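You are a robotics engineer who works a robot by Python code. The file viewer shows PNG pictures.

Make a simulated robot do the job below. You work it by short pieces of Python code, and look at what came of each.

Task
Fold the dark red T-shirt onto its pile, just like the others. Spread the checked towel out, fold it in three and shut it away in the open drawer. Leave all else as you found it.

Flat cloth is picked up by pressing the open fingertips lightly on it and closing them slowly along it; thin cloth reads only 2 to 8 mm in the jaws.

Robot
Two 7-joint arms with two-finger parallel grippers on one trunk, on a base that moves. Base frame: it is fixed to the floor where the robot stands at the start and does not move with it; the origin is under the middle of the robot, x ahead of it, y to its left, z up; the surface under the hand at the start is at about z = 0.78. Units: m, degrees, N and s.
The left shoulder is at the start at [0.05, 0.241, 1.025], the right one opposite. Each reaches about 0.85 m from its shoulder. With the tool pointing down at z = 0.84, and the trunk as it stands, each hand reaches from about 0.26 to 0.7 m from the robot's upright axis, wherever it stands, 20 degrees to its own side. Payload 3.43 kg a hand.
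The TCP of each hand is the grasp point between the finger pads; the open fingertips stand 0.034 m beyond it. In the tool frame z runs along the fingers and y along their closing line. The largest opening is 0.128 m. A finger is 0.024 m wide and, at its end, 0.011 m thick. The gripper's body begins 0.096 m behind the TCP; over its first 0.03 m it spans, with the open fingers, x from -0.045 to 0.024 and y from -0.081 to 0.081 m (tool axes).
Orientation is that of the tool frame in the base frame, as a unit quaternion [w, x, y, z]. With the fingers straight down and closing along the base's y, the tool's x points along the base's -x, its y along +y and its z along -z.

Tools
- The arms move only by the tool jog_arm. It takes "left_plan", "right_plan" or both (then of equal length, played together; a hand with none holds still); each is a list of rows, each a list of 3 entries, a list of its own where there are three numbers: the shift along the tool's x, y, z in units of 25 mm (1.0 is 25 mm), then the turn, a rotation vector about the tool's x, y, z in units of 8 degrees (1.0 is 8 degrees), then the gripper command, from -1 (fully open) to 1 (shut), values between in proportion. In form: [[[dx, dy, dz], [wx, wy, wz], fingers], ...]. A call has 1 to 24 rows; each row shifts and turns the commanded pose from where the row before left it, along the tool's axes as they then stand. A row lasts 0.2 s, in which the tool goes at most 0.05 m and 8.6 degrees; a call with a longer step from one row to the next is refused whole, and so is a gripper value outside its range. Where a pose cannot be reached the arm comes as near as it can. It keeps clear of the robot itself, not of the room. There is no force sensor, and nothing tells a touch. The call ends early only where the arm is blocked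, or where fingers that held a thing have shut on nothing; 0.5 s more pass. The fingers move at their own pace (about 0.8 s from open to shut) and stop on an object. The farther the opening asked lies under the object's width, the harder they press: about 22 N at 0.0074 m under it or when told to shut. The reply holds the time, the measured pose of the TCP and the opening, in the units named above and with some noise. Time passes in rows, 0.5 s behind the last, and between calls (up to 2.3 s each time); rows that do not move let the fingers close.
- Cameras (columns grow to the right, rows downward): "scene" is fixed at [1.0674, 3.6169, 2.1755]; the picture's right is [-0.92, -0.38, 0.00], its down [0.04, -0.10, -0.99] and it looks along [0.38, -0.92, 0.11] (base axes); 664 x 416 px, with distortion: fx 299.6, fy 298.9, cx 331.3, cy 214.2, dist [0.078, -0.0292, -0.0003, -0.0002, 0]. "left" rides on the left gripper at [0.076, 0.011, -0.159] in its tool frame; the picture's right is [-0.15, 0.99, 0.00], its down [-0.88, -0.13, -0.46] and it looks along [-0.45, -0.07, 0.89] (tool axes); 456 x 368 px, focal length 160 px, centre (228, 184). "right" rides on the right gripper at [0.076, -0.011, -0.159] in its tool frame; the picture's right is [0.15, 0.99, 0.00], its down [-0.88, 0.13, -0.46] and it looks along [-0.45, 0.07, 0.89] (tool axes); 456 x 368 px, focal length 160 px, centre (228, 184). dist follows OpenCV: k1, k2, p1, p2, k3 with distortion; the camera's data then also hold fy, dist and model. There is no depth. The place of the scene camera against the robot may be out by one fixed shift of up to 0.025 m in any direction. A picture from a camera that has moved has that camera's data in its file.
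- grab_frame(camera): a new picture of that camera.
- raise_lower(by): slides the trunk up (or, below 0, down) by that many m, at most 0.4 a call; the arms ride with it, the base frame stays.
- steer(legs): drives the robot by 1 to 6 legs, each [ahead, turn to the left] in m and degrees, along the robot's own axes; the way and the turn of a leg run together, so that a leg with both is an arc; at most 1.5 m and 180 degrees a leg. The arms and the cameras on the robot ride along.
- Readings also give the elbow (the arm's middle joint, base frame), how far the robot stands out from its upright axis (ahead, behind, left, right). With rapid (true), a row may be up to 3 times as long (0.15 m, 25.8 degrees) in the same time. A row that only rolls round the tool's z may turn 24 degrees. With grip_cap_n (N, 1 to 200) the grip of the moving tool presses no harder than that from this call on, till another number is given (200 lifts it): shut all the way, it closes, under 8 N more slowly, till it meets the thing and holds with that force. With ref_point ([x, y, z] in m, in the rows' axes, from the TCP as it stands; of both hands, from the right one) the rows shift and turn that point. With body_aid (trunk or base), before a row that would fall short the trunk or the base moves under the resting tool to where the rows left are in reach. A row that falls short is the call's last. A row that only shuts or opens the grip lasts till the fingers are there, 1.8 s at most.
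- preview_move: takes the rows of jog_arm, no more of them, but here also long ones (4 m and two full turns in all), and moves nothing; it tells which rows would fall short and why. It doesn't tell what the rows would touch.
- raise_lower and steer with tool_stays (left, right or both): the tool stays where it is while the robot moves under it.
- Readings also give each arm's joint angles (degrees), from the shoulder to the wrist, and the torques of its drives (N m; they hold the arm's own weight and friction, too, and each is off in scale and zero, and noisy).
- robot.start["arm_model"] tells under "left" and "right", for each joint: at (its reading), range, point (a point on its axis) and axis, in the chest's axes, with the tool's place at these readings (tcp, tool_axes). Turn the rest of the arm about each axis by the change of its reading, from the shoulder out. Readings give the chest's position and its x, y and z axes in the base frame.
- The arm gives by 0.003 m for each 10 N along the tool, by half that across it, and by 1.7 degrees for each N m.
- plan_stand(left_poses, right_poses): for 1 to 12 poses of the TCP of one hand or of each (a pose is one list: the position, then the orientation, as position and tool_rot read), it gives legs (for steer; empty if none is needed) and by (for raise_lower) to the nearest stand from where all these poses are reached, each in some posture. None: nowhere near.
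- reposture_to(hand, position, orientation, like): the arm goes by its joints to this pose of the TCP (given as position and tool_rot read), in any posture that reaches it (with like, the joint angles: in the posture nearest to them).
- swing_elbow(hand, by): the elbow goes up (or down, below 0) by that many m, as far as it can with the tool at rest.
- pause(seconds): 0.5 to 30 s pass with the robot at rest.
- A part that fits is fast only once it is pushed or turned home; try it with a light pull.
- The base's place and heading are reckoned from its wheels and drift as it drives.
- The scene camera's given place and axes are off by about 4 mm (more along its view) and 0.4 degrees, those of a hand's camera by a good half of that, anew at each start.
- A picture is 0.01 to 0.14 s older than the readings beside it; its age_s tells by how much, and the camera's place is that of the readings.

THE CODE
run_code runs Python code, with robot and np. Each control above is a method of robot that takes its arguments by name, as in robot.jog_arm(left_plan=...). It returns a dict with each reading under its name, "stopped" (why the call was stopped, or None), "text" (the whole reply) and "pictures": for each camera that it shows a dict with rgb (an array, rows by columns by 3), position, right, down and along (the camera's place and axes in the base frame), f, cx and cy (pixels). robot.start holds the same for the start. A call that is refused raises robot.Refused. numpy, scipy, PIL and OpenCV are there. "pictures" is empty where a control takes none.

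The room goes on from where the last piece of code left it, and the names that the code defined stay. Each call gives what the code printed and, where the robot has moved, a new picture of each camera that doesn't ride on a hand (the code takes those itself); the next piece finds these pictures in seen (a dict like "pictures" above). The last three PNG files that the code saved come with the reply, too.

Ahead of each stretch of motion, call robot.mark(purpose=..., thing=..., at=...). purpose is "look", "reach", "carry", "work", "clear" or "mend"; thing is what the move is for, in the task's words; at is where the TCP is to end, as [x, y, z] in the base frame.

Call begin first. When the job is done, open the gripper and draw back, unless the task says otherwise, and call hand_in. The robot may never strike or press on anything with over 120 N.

Request:
begin()

```text
The code runs in /workdir/runs/start0.
clock: 0.0
left_position: [0.4392, 0.0362, 0.9609]
left_tool_rot: [0.0, -0.001, 1.0, 0.0]
left_grip_width: 0.1281
left_joint angles: [115.1, 16.6, -91.8, 86.4, -66.3, 96.8, -109.1]
left_joint torques: [13.73, 0.36, 5.42, -1.97, -0.09, 0.05, 0.12]
left_elbow: [0.324, 0.311, 1.153]
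right_position: [0.295, -0.2271, 1.009]
right_tool_rot: [0.0, 0.0, 1.0, 0.001]
right_grip_width: 0.1281
right_joint angles: [-9.2, 133.6, 43.3, 122.3, -39.0, 87.2, -128.0]
right_joint torques: [5.66, 4.29, 2.69, -4.61, 0.1, 0.01, -0.02]
right_elbow: [0.1, -0.456, 1.244]
trunk travel left (down, up): [-0.196, 0.205]
robot x, y, heading: [0.0016, -0.0021, 0.0]
stands out: [0.48, 0.28, 0.37, 0.53]
chest position: [0.0, -0.0, 1.0252]
chest axes: [[1.0, 0.0, 0.0], [0.0, 1.0, 0.0], [0.0, 0.0, 1.0]]
at 0 s; pictures: scene
```

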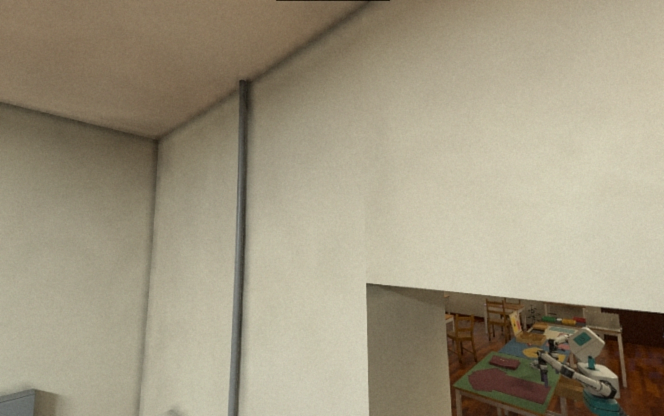

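```python
from PIL import Image
import cv2, json
print(robot.start.keys())
print({k:v for k,v in robot.start.items() if k not in('pictures','text')})
sc=robot.start['pictures']['scene']
print({k:v for k,v in sc.items() if k!='rgb'})
im=Image.fromarray(sc['rgb']).crop((440,280,664,416)).resize((1344,816),Image.LANCZOS); im.save('sc.png')
L=robot.grab_frame(camera='left');R=robot.grab_frame(camera='right')
for n,r in(('left',L),('right',R)):
    p=r['pictures'][n]; print({k:v for k,v in p.items() if k!='rgb'})
    Image.fromarray(p['rgb']).resize((1140,920),Image.LANCZOS).save(n+'.png')
```

```text
dict_keys(['stopped', 'text', 'clock', 'left_position', 'left_tool_rot', 'left_grip_width', 'left_joint angles', 'left_joint torques', 'left_elbow', 'right_position', 'right_tool_rot', 'right_grip_width', 'right_joint angles', 'right_joint torques', 'right_elbow', 'trunk travel left (down, up)', 'robot x, y, heading', 'stands out', 'chest position', 'chest axes', 'pictures', 'arm_model'])
{'stopped': None, 'clock': 0.0, 'left_position': [0.4392, 0.0362, 0.9609], 'left_tool_rot': [0.0, -0.001, 1.0, 0.0], 'left_grip_width': 0.1281, 'left_joint angles': [115.1, 16.6, -91.8, 86.4, -66.3, 96.8, -109.1], 'left_joint torques': [13.73, 0.36, 5.42, -1.97, -0.09, 0.05, 0.12], 'left_elbow': [0.324, 0.311, 1.153], 'right_position': [0.295, -0.2271, 1.009], 'right_tool_rot': [0.0, 0.0, 1.0, 0.001], 'right_grip_width': 0.1281, 'right_joint angles': [-9.2, 133.6, 43.3, 122.3, -39.0, 87.2, -128.0], 'right_joint torques': [5.66, 4.29, 2.69, -4.61, 0.1, 0.01, -0.02], 'right_elbow': [0.1, -0.456, 1.244], 'trunk travel left (down, up)': [-0.196, 0.205], 'robot x, y, heading': [0.0016, -0.0021, 0.0], 'stands out': [0.48, 0.28, 0.37, 0.53], 'chest position': [0.0, -0.0, 1.0252], 'chest axes': [[1.0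, 0.0, 0.0], [0.0, 1.0, 0.0], [0.0, 0.0, 1.0]], 'arm_model': {'left': {'at': [115.11, 16.64, -91.75, 86.42, -66.27, 96.8, -109.09], 'range': [[-66.0, 170.0], [-23.0, 147.0], [-147.0, 147.0], [2.0, 144.0], [-164.0, 164.0], [-115.0, 115.0], [-172.0, 172.0]], 'point': [[0.05, 0.1768, 0.0], [0.05, 0.2412, 0.0], [0.1307, 0.2678, 0.0378], [0.3244, 0.3108, 0.1279], [0.3726, 0.2276, 0.1474], [0.4391, 0.0363, 0.1716], [0.4391, 0.0363, 0.1166]], 'axis': [[0.0, -1.0, 0.0], [-0.4244, 0.0, 0.9055], [-0.8676, -0.2863, -0.4067], [0.4163, 0.0293, -0.9088], [-0.3258, 0.9379, -0.119], [0.9446, 0.3282, 0.0004], [-0.0006, 0.0004, 1.0]], 'slides': [False, False, False, False, False, False, False], 'tcp': [0.4392, 0.0362, -0.0644], 'tool_axes': [[-1.0, -0.0011, -0.0006], [-0.0011, 1.0, -0.0004], [0.0006, -0.0004, -1.0]]}, 'right': {'at': [-9.16, 133.61, 43.3, 122.31, -39.03, 87.24, -128.03], 'range': [[-66.0, 170.0], [-23.0, 147.0], [-147.0, 147.0], [2.0, 144.0], [-164.0, 164.0], [-115.0, 115.0], [-172.0, 172.0]], 'point': [[0.05, -0.1767, 0.0], [0.05, -0.2411, 0.0], [0.0602, -0.3085, 0.0633], [0.1, -0.4562, 0.2186], [0.1694, -0.3878, 0.2295], [0.295, -0.2273, 0.2198], [0.295, -0.2273, 0.1648]], 'axis': [[0.0, -1.0, 0.0], [-0.9873, 0.0, 0.1592], [0.1098, -0.7241, 0.6809], [-0.5932, 0.5019, 0.6294], [0.6154, 0.7868, -0.0474], [-0.7877, 0.6161, 0.0006], [0.0, 0.0009, -1.0]], 'slides': [False, False, False, False, False, False, False], 'tcp': [0.295, -0.2271, -0.0162], 'tool_axes': [[-1.0, 0.0, 0.0], [0.0, 1.0, 0.0009], [0.0, 0.0009, -1.0]]}}}
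{'position': array([1.0674, 3.6169, 2.1755]), 'right': array([-0.9231, -0.3846,  0.    ]), 'down': array([ 0.0411, -0.0986, -0.9943]), 'along': array([ 0.3824, -0.9178,  0.1069]), 'f': 299.6, 'cx': 331.3, 'cy': 214.2, 'fy': 298.9, 'dist': array([ 0.078 , -0.0292, -0.0003, -0.0002,  0.    ]), 'model': 'radial', 'age_s': 0.04}
{'position': array([0.3629, 0.0462, 1.1198]), 'right': array([1.456e-01, 9.894e-01, 2.000e-04]), 'down': array([ 0.8801, -0.1296,  0.4567]), 'along': array([ 0.4519, -0.0662, -0.8896]), 'f': 159.8, 'cx': 228.0, 'cy': 184.0, 'age_s': 0.039}
{'position': array([ 0.2178, -0.2387,  1.1686]), 'right': array([-0.146 ,  0.9893,  0.0011]), 'down': array([0.8804, 0.1294, 0.4563]), 'along': array([ 0.4513,  0.0675, -0.8898]), 'f': 159.8, 'cx': 228.0, 'cy': 184.0, 'age_s': 0.02}
at 0 s; pictures: sc.png, left.png, right.png
```

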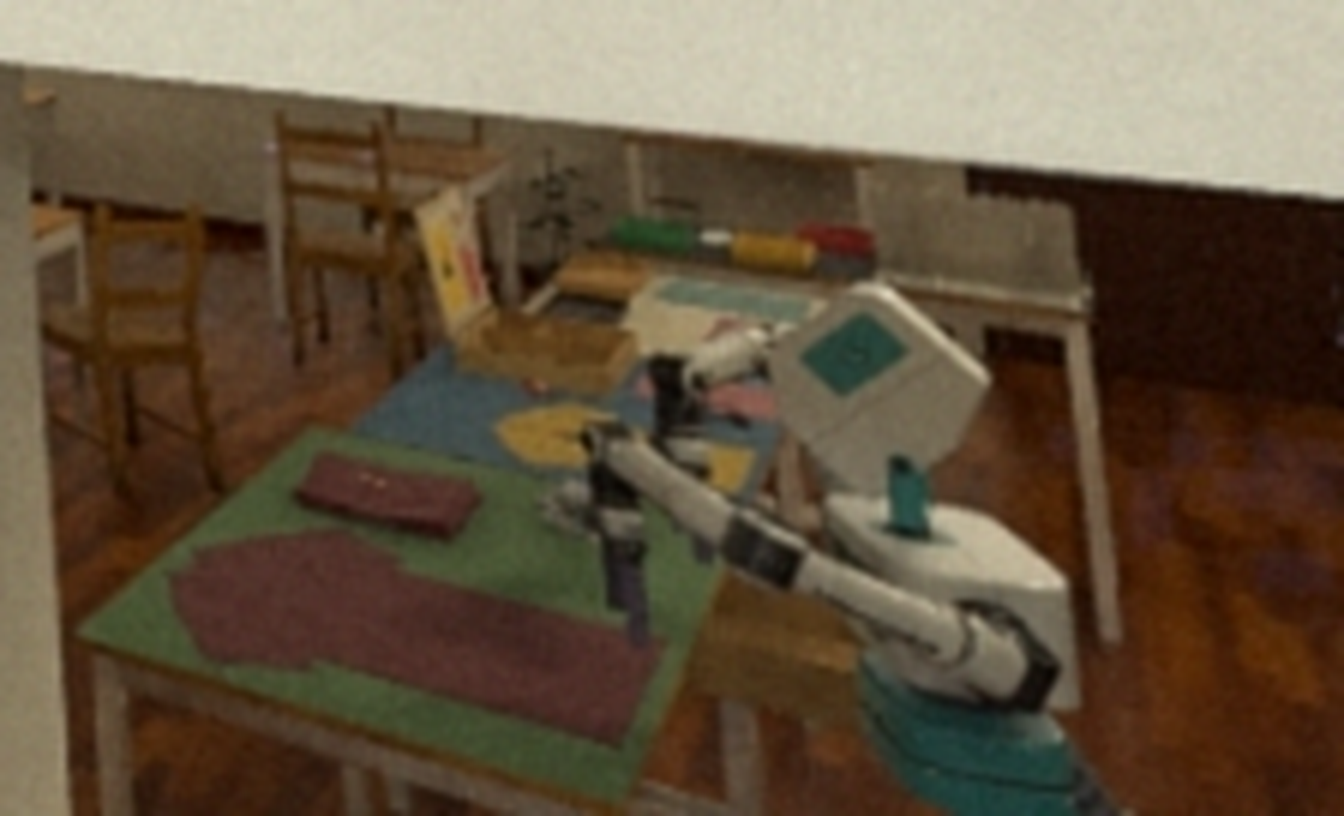

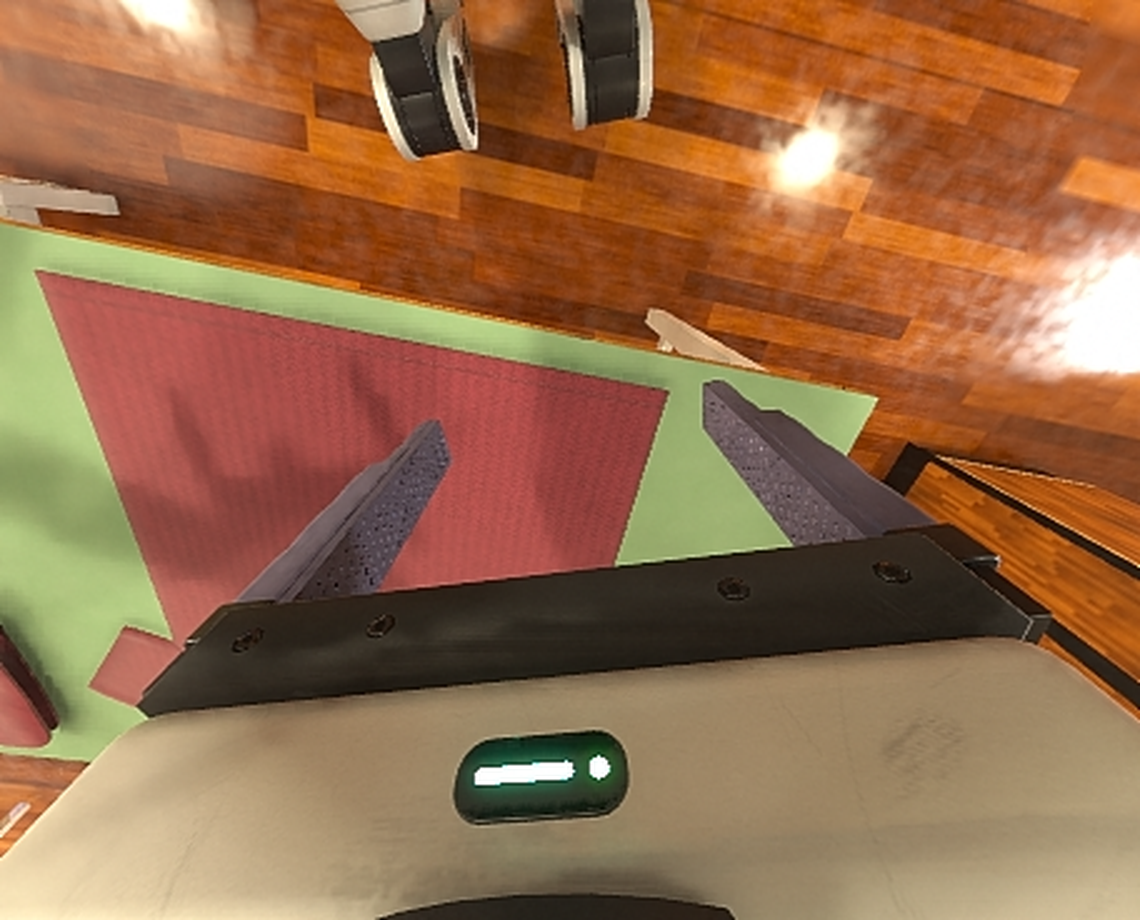

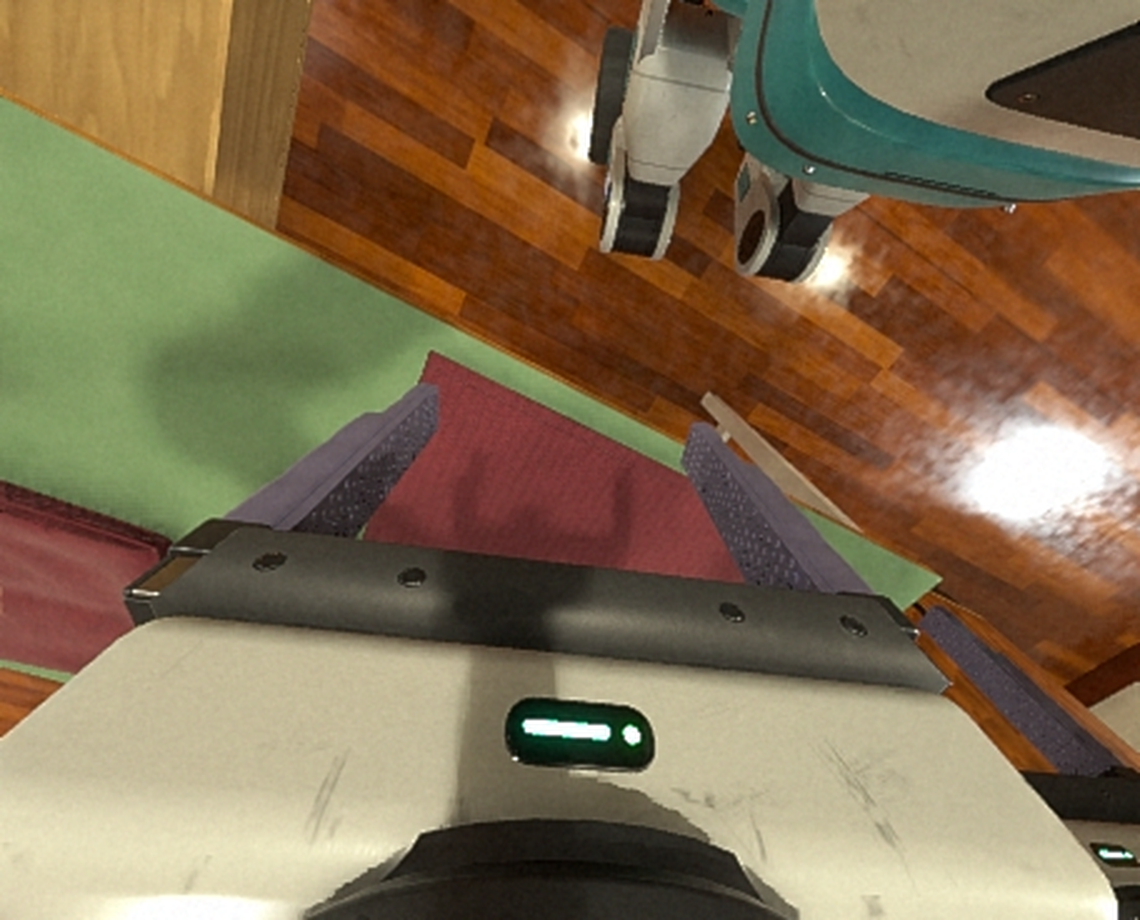

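```python
from scipy.spatial.transform import Rotation as Rot
from PIL import ImageDraw
def proj(p,P):
    P=np.asarray(P,float); d=P-p['position']
    z=d@p['along']; x=(d@p['right'])/z; y=(d@p['down'])/z
    if 'dist' in p and p.get('dist') is not None:
        k1,k2,p1,p2,k3=p['dist']; r2=x*x+y*y; s=1+k1*r2+k2*r2**2+k3*r2**3
        x,y=x*s+2*p1*x*y+p2*(r2+2*x*x), y*s+p1*(r2+2*y*y)+2*p2*x*y
    u=p['f']*x+p['cx']; v=p.get('fy',p['f'])*y+p['cy']
    u=np.where(z>0.01,u,-1e4)
    return np.stack([u,v],-1)
def ray(p,u,v):
    x=(u-p['cx'])/p['f']; y=(v-p['cy'])/p.get('fy',p['f'])
    if p.get('dist') is not None:
        K=np.array([[p['f'],0,p['cx']],[0,p.get('fy',p['f']),p['cy']],[0,0,1]])
        x,y=cv2.undistortPoints(np.array([[[u,v]]],float),K,np.array(p['dist']))[0,0]
    d=p['along']+x*p['right']+y*p['down']; return d/np.linalg.norm(d)
def bp(p,u,v,z=0.78):
    d=ray(p,u,v); return p['position']+d*(z-p['position'][2])/d[2]
def ortho(p,xr=(0.0,1.3),yr=(-1.0,0.6),z=0.78,res=0.0015,grid=0.1,name=None,gain=1):
    # picture: up=+x, left=+y
    xs=np.arange(xr[1],xr[0],-res); ys=np.arange(yr[1],yr[0],-res)
    X,Y=np.meshgrid(xs,ys,indexing='ij')
    uv=proj(p,np.stack([X,Y,np.full_like(X,z)],-1)).astype(np.float32)
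    o=cv2.remap(p['rgb'],uv[...,0],uv[...,1],cv2.INTER_CUBIC)
    o=np.clip(o*float(gain),0,255).astype(np.uint8)
    im=Image.fromarray(o); d=ImageDraw.Draw(im,'RGBA')
    if grid:
        for x in np.arange(np.ceil(xr[0]/grid)*grid,xr[1],grid):
            r=(xr[1]-x)/res; d.line([(0,r),(im.width,r)],fill=(255,255,255,70)); d.text((2,r),'%.2f'%x,fill=(255,255,0,255))
        for y in np.arange(np.ceil(yr[0]/grid)*grid,yr[1],grid):
            c=(yr[1]-y)/res; d.line([(c,0),(c,im.height)],fill=(255,255,255,70)); d.text((c+2,2),'%.2f'%y,fill=(255,255,0,255))
    if name: im.save(name)
    return im
# average the scene
def avg(cam,n=8):
    ps=[robot.grab_frame(camera=cam)['pictures'][cam] for i in range(n)]
    p=dict(ps[-1]); p['rgb']=np.mean([q['rgb'] for q in ps],0).round().astype(np.uint8); return p
S0=avg('scene',16); L0=L['pictures']['left']; R0=R['pictures']['right']
ortho(S0,(-0.3,1.5),(-1.6,0.7),res=0.002,name='a.png',gain=1.7)
ortho(L0,name='b.png');ortho(R0,name='c.png')
print(robot.grab_frame(camera='left')['clock'])
```

```text
Traceback (most recent call last):
  File "code2", line 43, in <module>
    print(robot.grab_frame(camera='left')['clock'])
          ~~~~~~~~~~~~~~~~~~~~~~~~~~~~~~~^^^^^^^^^
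KeyError: 'clock'
at 0 s; pictures: a.png, b.png, c.png
```

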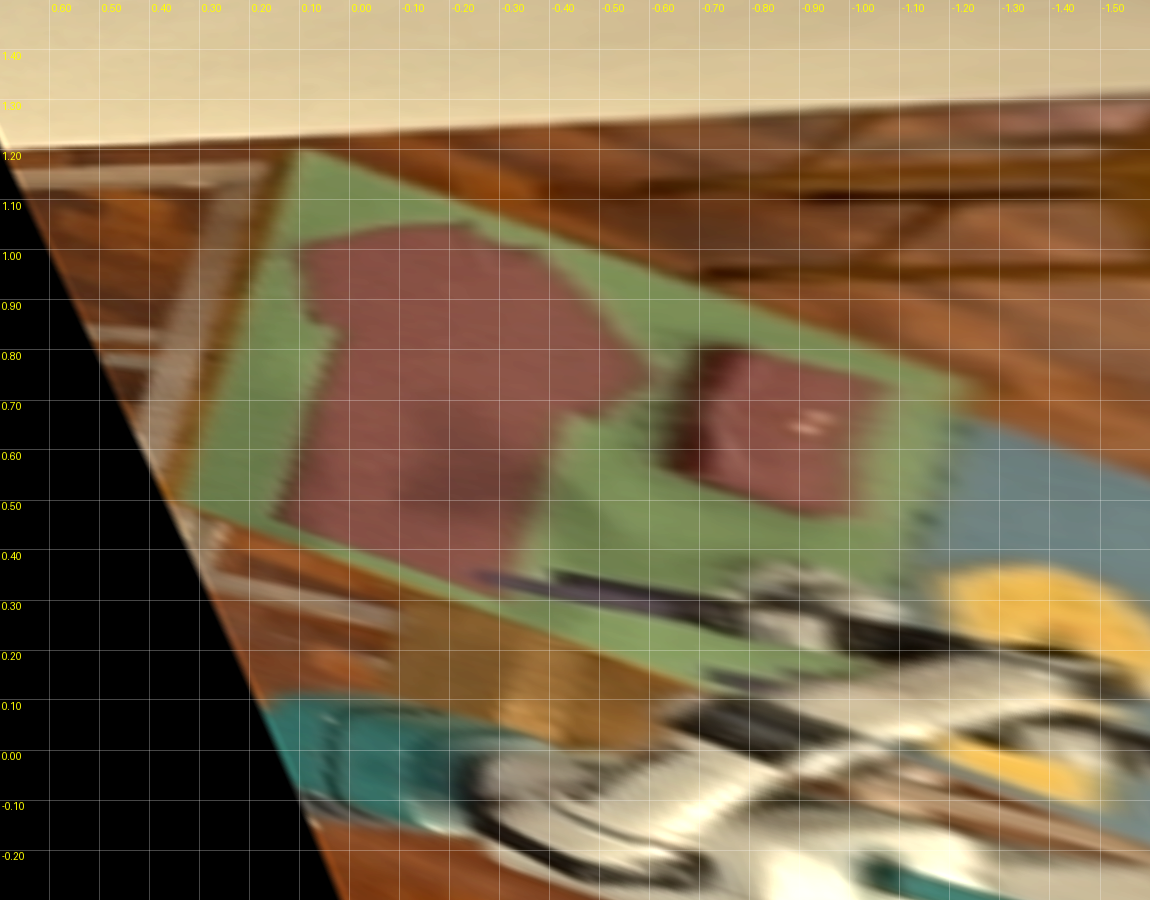

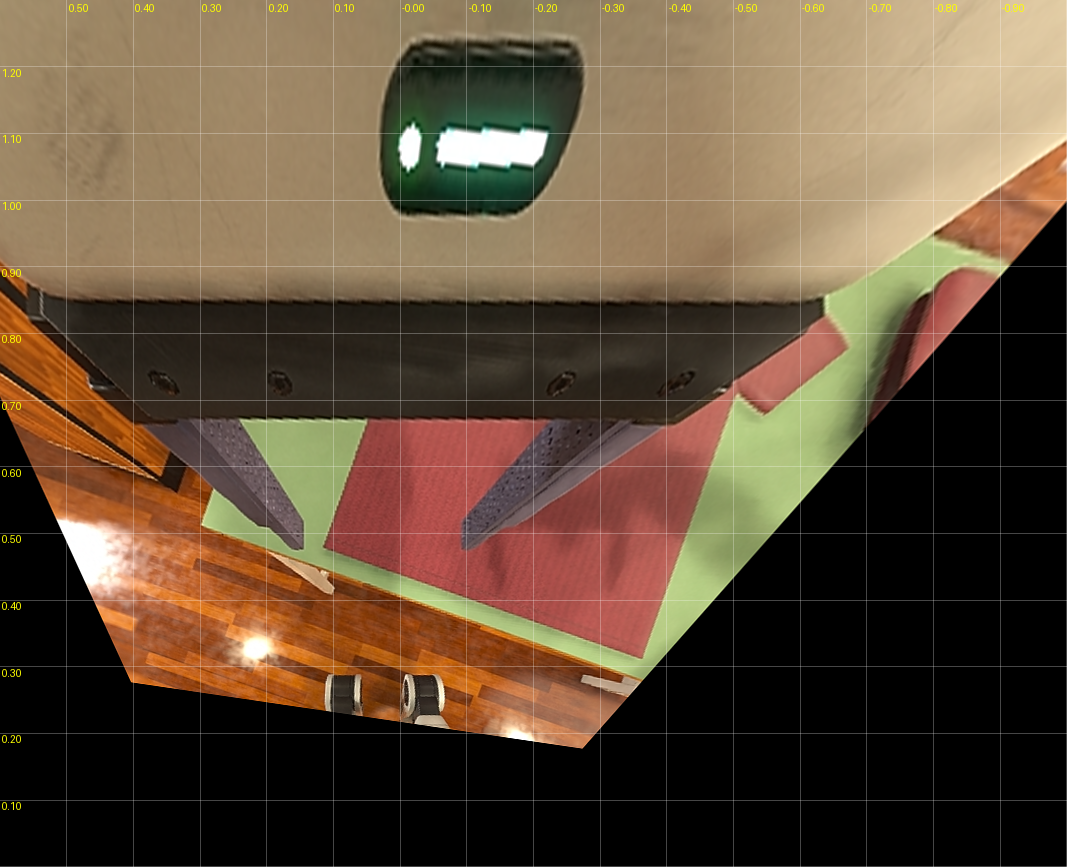

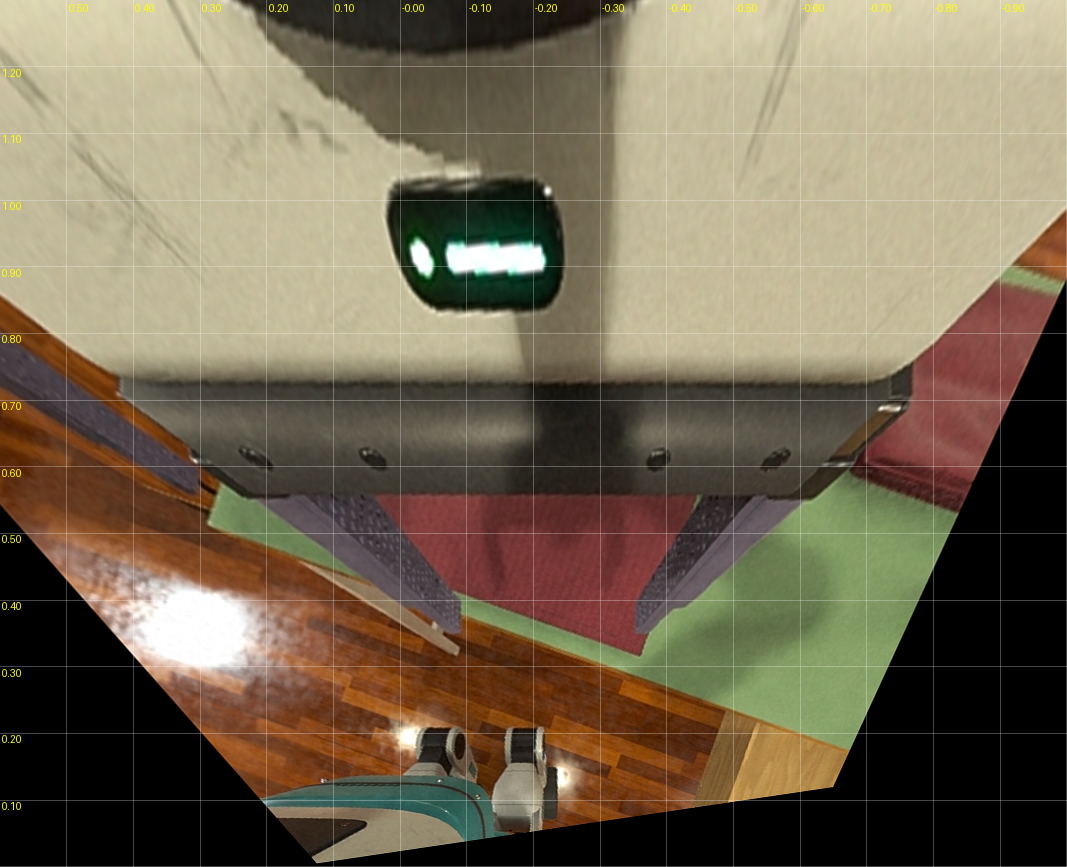

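```python
from scipy.spatial.transform import Slerp
def q2R(q): return Rot.from_quat([q[1],q[2],q[3],q[0]])
def R2q(r):
    x,y,z,w=r.as_quat(); return [float(w),float(x),float(y),float(z)]
DOWN=q2R([0,0,1,0])
def ori(yaw=0,tilt=0,tdir=None):
    # yaw: heading of the tool's -x (deg); tilt: fingers lean toward heading tdir (default yaw)
    if tdir is None: tdir=yaw
    ax=np.array([np.sin(np.radians(tdir)),-np.cos(np.radians(tdir)),0])
    return Rot.from_rotvec(ax*np.radians(tilt))*Rot.from_euler('z',yaw,degrees=True)*DOWN
ST={}
def upd(r):
    for k,v in r.items():
        if k not in('pictures','text','arm_model'): ST[k]=v
    return r
upd(robot.start)
GR={'left':-1.0,'right':-1.0}
def cur(h): return np.array(ST[h+'_position']),q2R(ST[h+'_tool_rot'])
def rows_from(p0,r0,seq):
    rows=[];p,r=np.array(p0,float),r0
    for (pp,rr,g) in seq:
        d=r.inv().apply(np.array(pp)-p)/0.025; w=np.degrees((r.inv()*rr).as_rotvec())/8
        rows.append([[float(x) for x in d],[float(x) for x in w],float(np.clip(g,-1,1))]); p,r=np.array(pp,float),rr
    return rows
def ease(n,a=0.25):
    t=np.linspace(0,1,2001); v=np.minimum(1,np.minimum(t,1-t)/a+0.15) if a>0 else np.ones_like(t)
    s=np.cumsum(v); s=(s-s[0])/(s[-1]-s[0]); return np.interp(np.arange(1,n+1)/n,t,s)
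def seg(p0,r0,p1,r1,n,g0,g1=None,a=0.25):
    if g1 is None: g1=g0
    sl=Slerp([0,1],Rot.concatenate([r0,r1])); p0=np.array(p0,float);p1=np.array(p1,float)
    return [(p0+(p1-p0)*s,sl(min(1,s)),g0+(g1-g0)*s) for s in ease(n,a)]
def nrows(p0,r0,p1,r1,v=0.04,w=7.0):
    return int(max(2,np.ceil(max(np.linalg.norm(np.array(p1)-p0)/v,np.degrees((r0.inv()*r1).magnitude())/w)*1.2)))
def show(r=None):
    for k in('stopped','clock','left_position','left_tool_rot','left_grip_width','right_position','right_tool_rot','right_grip_width','robot x, y, heading','chest position','stands out'): print(k,ST.get(k),end='; ')
    print()
def preview(**seqs):
    kw={h+'_plan':rows_from(*cur(h),s) for h,s in seqs.items()}
    r=robot.preview_move(**kw); print(r['text']); return r
print(ori(0,30).as_matrix()[:,2])
pl,rl=np.array([0.50,0.0,1.25]),ori(-20,22)
pr,rr=np.array([0.28,-0.60,1.25]),ori(-55,15)
n=max(nrows(*cur('left'),pl,rl),nrows(*cur('right'),pr,rr));print(n)
sl=seg(*cur('left'),pl,rl,n,-1); sr=seg(*cur('right'),pr,rr,n,-1)
preview(left=sl,right=sr)
for uv in[(430/2.5,155/2.5),(612/2.5,125/2.5)]: print(bp(L0,*uv,z=0.08))
for uv in[(635/2.5,255/2.5),(790/2.5,278/2.5)]: print(bp(R0,*uv,z=0.08))
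big=Image.fromarray(np.clip(S0['rgb']*1.7,0,255).astype(np.uint8)).crop((440,280,664,416)).resize((1344,816),Image.BICUBIC); big.save('sc.png')
```

```text
[ 0.5        0.        -0.8660254]
14
left hand would fall short: row 14 (row 14: the arm would meet the robot's body; short by 0.004 m and 0.0 degrees; the last pose is in reach with the trunk moved by 0.1 m; with body_aid the robot looks for a place from which the rows are in reach)
[ 0.13531518 -0.2174402   0.08      ]
[0.14162911 0.16589982 0.08      ]
[ 0.19433368 -0.08170965  0.08      ]
[0.1878492  0.31037287 0.08      ]
at 0 s; pictures: scene, sc.png
```

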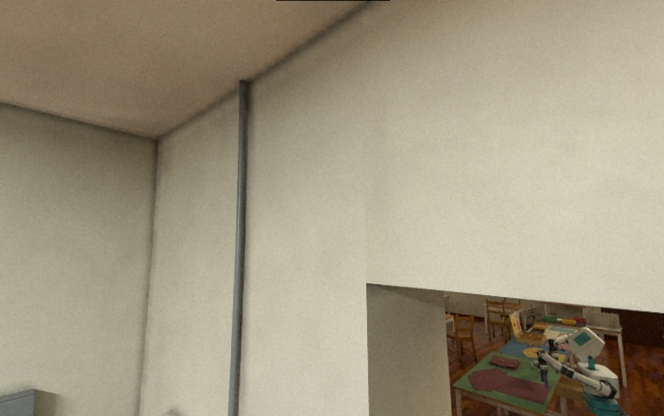

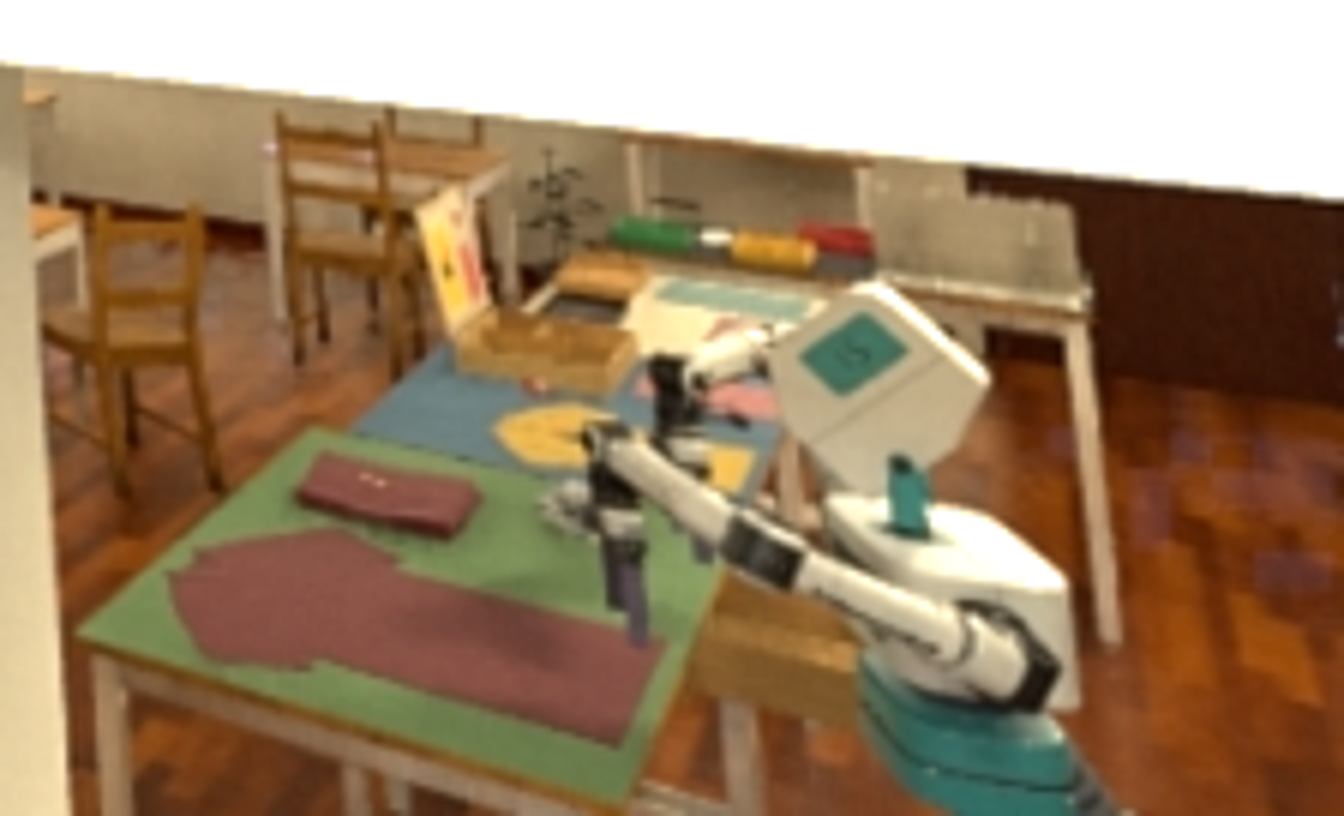

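```python
pl,rl=np.array([0.60,0.02,1.20]),ori(-22,22)
pr,rr=np.array([0.30,-0.64,1.22]),ori(-55,15)
n=max(nrows(*cur('left'),pl,rl),nrows(*cur('right'),pr,rr));print(n)
sl=seg(*cur('left'),pl,rl,n,-1); sr=seg(*cur('right'),pr,rr,n,-1)
r=preview(left=sl,right=sr)
print(r.keys())
```

```text
14
left hand would fall short: row 12, 13, 14 (row 12: joint 7 at its end (1 is at the shoulder); short by 0.02 m and 2.0 degrees; the last pose is in reach with the trunk moved by 0.15 m; with body_aid the robot looks for a place from which the rows are in reach)
dict_keys(['stopped', 'text', 'left hand would fall short', 'pictures'])
at 0 s; pictures: scene
```

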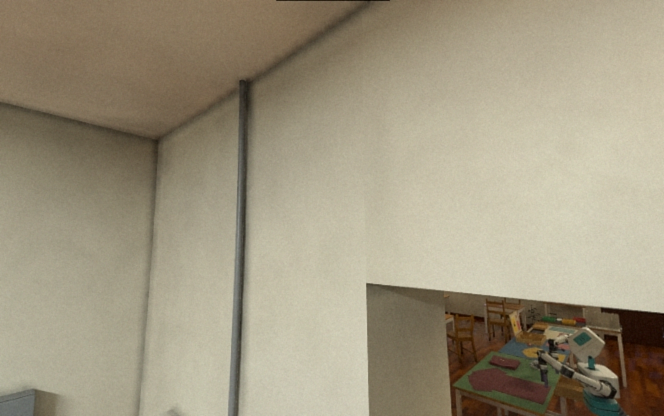

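```python
AM=robot.start['arm_model']
from scipy.optimize import least_squares
def fk(h,q,full=False):
    m=AM[h]; R=np.eye(3); t=np.zeros(3); pts=[];axs=[]
    for i in range(7):
        a=np.array(m['axis'][i]);a/=np.linalg.norm(a);p=np.array(m['point'][i])
        pts.append(R@p+t);axs.append(R@a)
        Ri=Rot.from_rotvec(a*np.radians(q[i]-m['at'][i])).as_matrix()
        t=t+R@(p-Ri@p); R=R@Ri
    P=R@np.array(m['tcp'])+t; T=R@np.array(m['tool_axes']).T
    return (P,T,np.array(pts),np.array(axs)) if full else (P,T)
def ik(h,P,T,q0,it=60,marg=3):
    # P,T in chest frame
    rg=np.array(AM[h]['range']); q=np.array(q0,float)
    for k in range(it):
        p,t,pts,axs=fk(h,q,True)
        e=np.r_[P-p,0.3*Rot.from_matrix(T@t.T).as_rotvec()]
        if np.linalg.norm(e)<3e-4: break
        J=np.r_[np.cross(axs,p-pts).T,0.3*axs.T]
        for _ in range(3):
            dq=J.T@np.linalg.solve(J@J.T+1e-3*np.eye(6),e)
            bad=((q<=rg[:,0]+marg)&(dq<0))|((q>=rg[:,1]-marg)&(dq>0))
            if not bad.any(): break
            J[:,bad]=0
        dq=np.degrees(dq); dq*=min(1,15/max(1e-9,np.abs(dq).max()))
        q=np.clip(q+dq,rg[:,0]+marg,rg[:,1]-marg)
    return q,np.linalg.norm(e)
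for h in AM:
    p,t,pts,axs=fk(h,AM[h]['at'],True)
    print(h,np.linalg.norm(pts[3]-pts[1]),np.linalg.norm(pts[5]-pts[3]),np.linalg.norm(p-pts[5]))
    print(fk(h,np.zeros(7),True))
for pl,rl in[([0.58,0.10,1.18],ori(0,25,-20)),([0.58,0.05,1.18],ori(10,25,-20)),([0.6,0.05,1.15],ori(0,25,-20))]:
    sl=seg(*cur('left'),np.array(pl),rl,n,-1)
    print(ik('left',np.array(pl)-[0,0,1.025],rl.as_matrix(),ST['left_joint angles']))
    r=preview(left=sl,right=sr)
```

```text
left 0.31064115953942745 0.3006925838792836 0.23600004237287753
(array([ 0.05011335,  0.24109818, -0.84602375]), array([[-1.00000078e+00,  9.72921420e-05,  2.48164270e-05],
       [ 9.75278111e-05,  1.00000067e+00, -1.72460127e-04],
       [-2.52732599e-05, -1.71797785e-04, -1.00000024e+00]]), array([[ 0.05      ,  0.1768    ,  0.        ],
       [ 0.05      ,  0.2412    ,  0.        ],
       [ 0.04998219,  0.24116758, -0.0929994 ],
       [ 0.06997117,  0.24112791, -0.30999511],
       [ 0.05001175,  0.24121138, -0.40605418],
       [ 0.05008451,  0.24114252, -0.61002371],
       [ 0.05011749,  0.24115699, -0.6650237 ]]), array([[ 0.00000000e+00, -1.00000000e+00,  0.00000000e+00],
       [ 9.99999999e-01,  0.00000000e+00,  3.62832731e-05],
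       [-9.36890264e-05,  7.51267569e-05,  9.99999993e-01],
       [-3.45581912e-05, -9.99999993e-01,  1.13609979e-04],
       [ 2.92817959e-06,  1.16479814e-04,  9.99999993e-01],
       [ 1.92315985e-05, -9.99999990e-01,  1.36980295e-04],
       [-2.48164206e-05,  1.72460082e-04,  9.99999985e-01]]))
right 0.3107313469864281 0.30070192882653746 0.2360000847457475
(array([ 0.05014796, -0.24089252, -0.84612851]), array([[-9.99999992e-01,  1.15727391e-04, -4.25675178e-05],
       [ 1.15724080e-04,  1.00000040e+00,  7.66612475e-05],
       [ 4.25763720e-05,  7.66563208e-05, -1.00000040e+00]]), array([[ 0.05      , -0.1767    ,  0.        ],
       [ 0.05      , -0.2411    ,  0.        ],
       [ 0.04999314, -0.2410348 , -0.09302519],
       [ 0.07001926, -0.24102665, -0.31008825],
       [ 0.05010794, -0.24104144, -0.40609486],
       [ 0.05011901, -0.2409782 , -0.61012843],
       [ 0.05015566, -0.24094349, -0.66512841]]), array([[ 0.00000000e+00, -1.00000000e+00,  0.00000000e+00],
       [-1.00000000e+00,  0.00000000e+00, -4.34565968e-07],
       [ 6.69422924e-06,  6.94627760e-05, -9.99999998e-01],
       [-4.77144828e-05, -9.99999996e-01, -6.87730732e-05],
       [-8.74186637e-05,  6.26970993e-05, -9.99999994e-01],
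       [-1.29223083e-04, -9.99999991e-01, -3.11468909e-05],
       [-4.25675006e-05,  7.66612164e-05, -9.99999996e-01]]))
(array([ 128.75565626,   10.84064098,  -86.07841063,   43.73031303,
        -77.43819806,  100.53181919, -142.52955349]), np.float64(0.00021084535251706906))
every row is in reach
(array([ 129.41049627,    2.38662478,  -87.45387864,   36.14091252,
        -76.2045361 ,   99.65283168, -131.81379804]), np.float64(0.00016623475725212938))
every row is in reach
(array([ 125.73485323,    3.31397902,  -87.40283097,   38.18860592,
        -78.24972602,   96.5513516 , -141.53533069]), np.float64(0.00011717748225962734))
every row is in reach
at 0 s; pictures: scene
```

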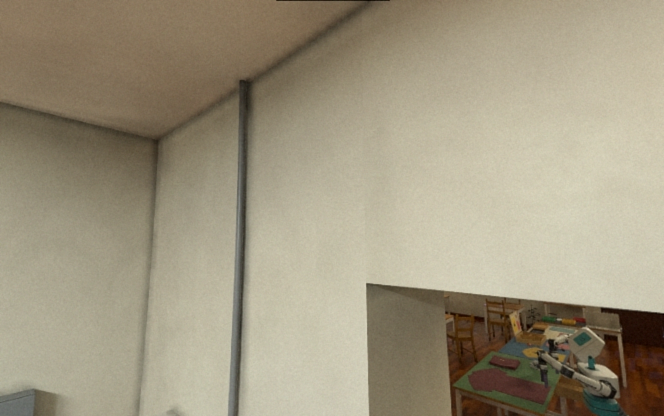

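```python
def go(rapid=False,cap=None,aid=None,**seqs):
    kw={h+'_plan':rows_from(*cur(h),s) for h,s in seqs.items()}
    if rapid: kw['rapid']=True
    if cap: kw['grip_cap_n']=cap
    if aid: kw['body_aid']=aid
    r=upd(robot.jog_arm(**kw))
    for h,s in seqs.items():
        GR[h]=s[-1][2]; p,rr=cur(h)
        print(h,'pos',p,'err mm',np.round((p-s[-1][0])*1000,1),'deg %.1f'%np.degrees((rr.inv()*s[-1][1]).magnitude()),'w',ST[h+'_grip_width'],'q',ST[h+'_joint angles'])
    if r['stopped']: print('STOPPED',r['stopped'],r['text'])
    return r
def snap(cam,name=None,n=4,sc=2.5):
    p=avg(cam,n)
    if name: Image.fromarray(p['rgb']).resize((int(456*sc),int(368*sc)),Image.LANCZOS).save(name)
    return p
pl,rl=np.array([0.58,0.05,1.18]),ori(0,25,-20)
sl=seg(*cur('left'),pl,rl,n,-1)
robot.mark(purpose='look',thing='T-shirt, its pile, towel and drawer',at=list(pr))
r=go(left=sl,right=sr); print(r['text'])
L1=snap('left','left.png');R1=snap('right','right.png')
```

```text
left pos [0.5798 0.0496 1.1801] err mm [-0.2 -0.4  0.1] deg 0.3 w 0.1281 q [129.1, 2.1, -86.4, 35.8, -77.4, 100.2, -141.7]
right pos [ 0.2999 -0.6399  1.2204] err mm [-0.1  0.1  0.4] deg 0.2 w 0.1281 q [-3.6, 137.6, 11.0, 38.5, -64.6, 114.0, -162.1]
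clock: 3.3
left_position: [0.5798, 0.0496, 1.1801]
left_tool_rot: [0.204, -0.001, 0.976, -0.072]
left_grip_width: 0.1281
left_joint angles: [129.1, 2.1, -86.4, 35.8, -77.4, 100.2, -141.7]
left_joint torques: [13.54, 1.95, 2.44, -0.96, -0.33, -0.47, 0.16]
left_elbow: [0.29, 0.232, 1.222]
right_position: [0.2999, -0.6399, 1.2204]
right_tool_rot: [0.115, 0.458, 0.88, -0.059]
right_grip_width: 0.1281
right_joint angles: [-3.6, 137.6, 11.0, 38.5, -64.6, 114.0, -162.1]
right_joint torques: [5.22, 11.54, 1.47, -2.12, -0.09, -0.39, 0.0]
right_elbow: [0.084, -0.448, 1.255]
left joints allow a turn about the tool's z of: [30.0, -320.0]
right joints allow a turn about the tool's z of: [340.0, -10.0]
trunk travel left (down, up): [-0.196, 0.205]
robot x, y, heading: [0.0016, -0.0021, 0.0]
stands out: [0.61, 0.28, 0.3, 0.7]
chest position: [-0.0001, -0.0, 1.0253]
chest axes: [[1.0, 0.0, 0.0001], [0.0, 1.0, 0.0], [-0.0001, 0.0, 1.0]]
at 3 s; pictures: scene, left.png, right.png
```

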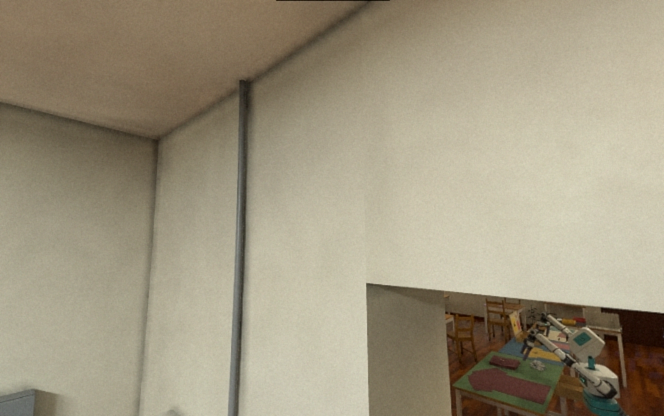

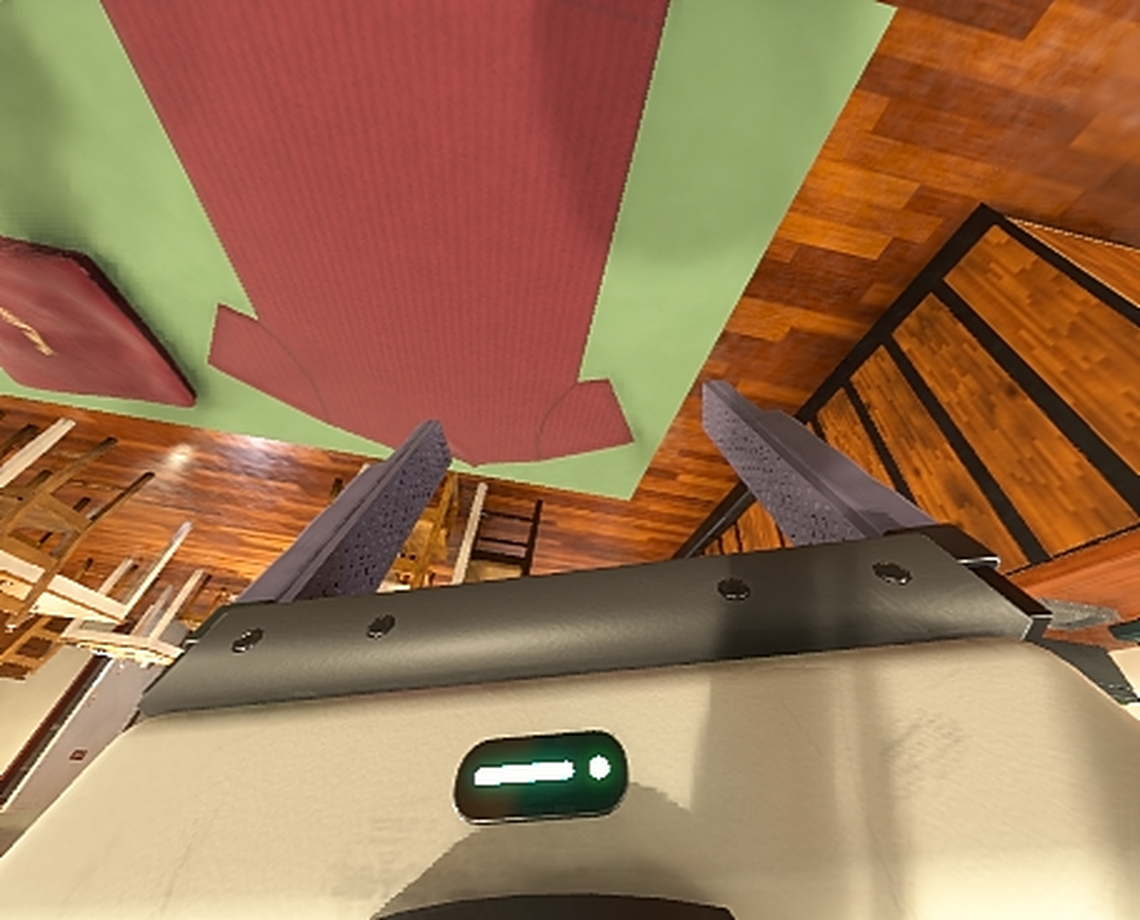

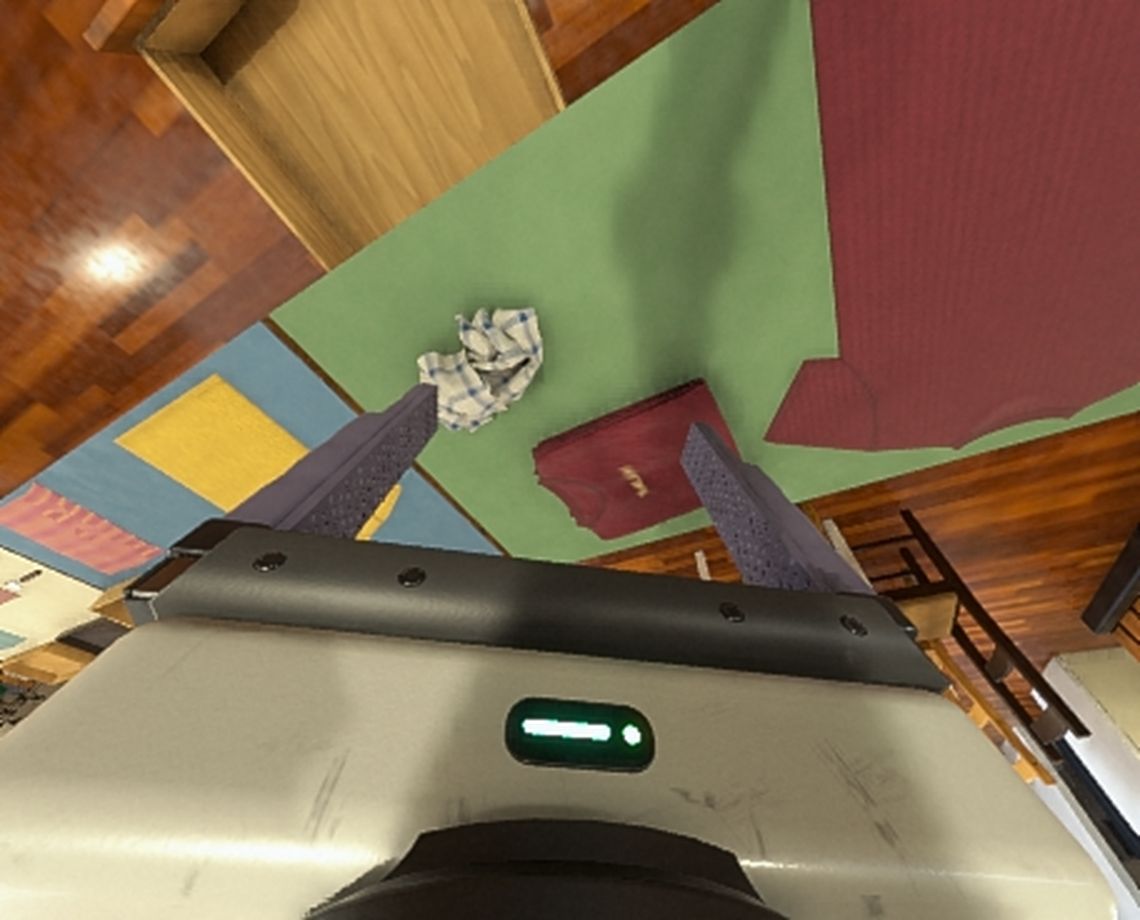

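```python
def tri(*obs):
    A=np.zeros((3,3));b=np.zeros(3)
    for p,u,v in obs:
        d=ray(p,u,v);M=np.eye(3)-np.outer(d,d);A+=M;b+=M@p['position']
    X=np.linalg.solve(A,b)
    return X,[np.round(proj(p,X)-[u,v],1) for p,u,v in obs]
def s(u,v,k=2.5): return (u+0.5)/k-0.5,(v+0.5)/k-0.5
print('table FL',tri((L0,*s(878,399)),(R0,*s(942,579)),(L1,*s(895,8))))
print('hem R',tri((L0,*s(36,270)),(R0,*s(431,350))))
print('sleeve R near',tri((L1,*s(219,304)),(R1,*s(804,360))))
print('sleeve R far',tri((L1,*s(208,363)),(R1,*s(764,440))))
print('armpit R',tri((L1,*s(257,318)),(R1,*s(838,358))))
print('pile near-left',tri((L1,*s(80,253)),(R1,*s(701,380))))
A=bp(L0,*s(878,399));B=bp(R1,*s(270,317)); print(A,B,np.linalg.norm(A-B),np.degrees(np.arctan2(*(A-B)[[1,0]]))-90)
print(bp(L1,*s(630,499)))
```

```text
table FL (array([0.51273458, 0.2950828 , 0.78041829]), [array([-1.6, -0.4]), array([ 2. , -0.2]), array([-1.3,  2.8])])
hem R (array([ 0.31438024, -0.35700214,  0.78432325]), [array([-0.1,  0.6]), array([ 0.2, -0.4])])
sleeve R near (array([ 0.67349974, -0.53635705,  0.78087687]), [array([-0. , -0.1]), array([0.1, 0.1])])
sleeve R far (array([ 0.77196042, -0.65840074,  0.78144524]), [array([-0. ,  0.3]), array([-0.1, -0.2])])
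armpit R (array([ 0.7052448 , -0.49871491,  0.77889873]), [array([0. , 0.6]), array([-0.2, -0.5])])
pile near-left (array([ 0.5809833 , -0.66324899,  0.79121329]), [array([0.2, 0.8]), array([-0.2, -0.6])])
[0.51433286 0.29918753 0.78      ] [ 0.04329133 -1.05196232  0.78      ] 1.430903926502918 -19.219714955471858
[1.22891243 0.04763515 0.78      ]
at 3 s; pictures: none, as the robot has not moved
```

```python
TH=-19.25; TO=np.array([0.513,0.296,0.0]); RT=Rot.from_euler('z',TH,degrees=True)
def T2B(P): return RT.apply(np.asarray(P,float).reshape(-1,3)).reshape(np.shape(P))+TO
def B2T(P): return RT.inv().apply((np.asarray(P,float)-TO).reshape(-1,3)).reshape(np.shape(P))
def tcam(p):
    q=dict(p); q['position']=B2T(p['position'])
    for k in('right','down','along'): q[k]=RT.inv().apply(p[k])
    return q
def ot(p,xr=(-0.45,0.85),yr=(-1.55,0.2),**k): return ortho(tcam(p),xr,yr,**k)
def bt(p,u,v,z=0.78): return bp(tcam(p),u,v,z)
ot(L1,name='a.png',yr=(-1.35,0.4));ot(R1,name='b.png')
ot(R1,(0.3,0.8),(-1.4,-0.9),z=0.80,res=0.0006,name='c.png',gain=1.5,grid=0.05)
print('robot in T',B2T([0,0,0]))
np.set_printoptions(precision=4,suppress=True)
for nme,p,uv in[('hemR',L0,(36,270)),('hemL',L0,(668,392)),('slRn',R1,(804,360)),('slRf',R1,(764,440)),('apR',R1,(838,358)),('shR',R1,(872,450)),('neckR',R1,(958,448)),('neckL',R1,(1072,417)),('neckL',L1,(474,465)),('shL',L1,(538,459)),('slLf',L1,(633,441)),('slLn',L1,(609,379)),('apL',L1,(577,382))]:
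    print(nme,bt(p,*s(*uv)))
```

```text
robot in T [-0.38672924 -0.44858165  0.        ]
hemR [ 0.0277 -0.6865  0.78  ]
hemL [ 0.0292 -0.1812  0.78  ]
slRn [ 0.4261 -0.7327  0.78  ]
slRf [ 0.562  -0.8153  0.78  ]
apR [ 0.4453 -0.6867  0.78  ]
shR [ 0.6703 -0.6459  0.78  ]
neckR [ 0.7302 -0.5112  0.78  ]
neckL [ 0.7313 -0.3536  0.78  ]
neckL [ 0.7279 -0.3568  0.78  ]
shL [ 0.6684 -0.2228  0.78  ]
slLf [ 0.5627 -0.0504  0.78  ]
slLn [ 0.4268 -0.132   0.78  ]
apL [ 0.4456 -0.1817  0.78  ]
at 3 s; pictures: a.png, b.png, c.png
```

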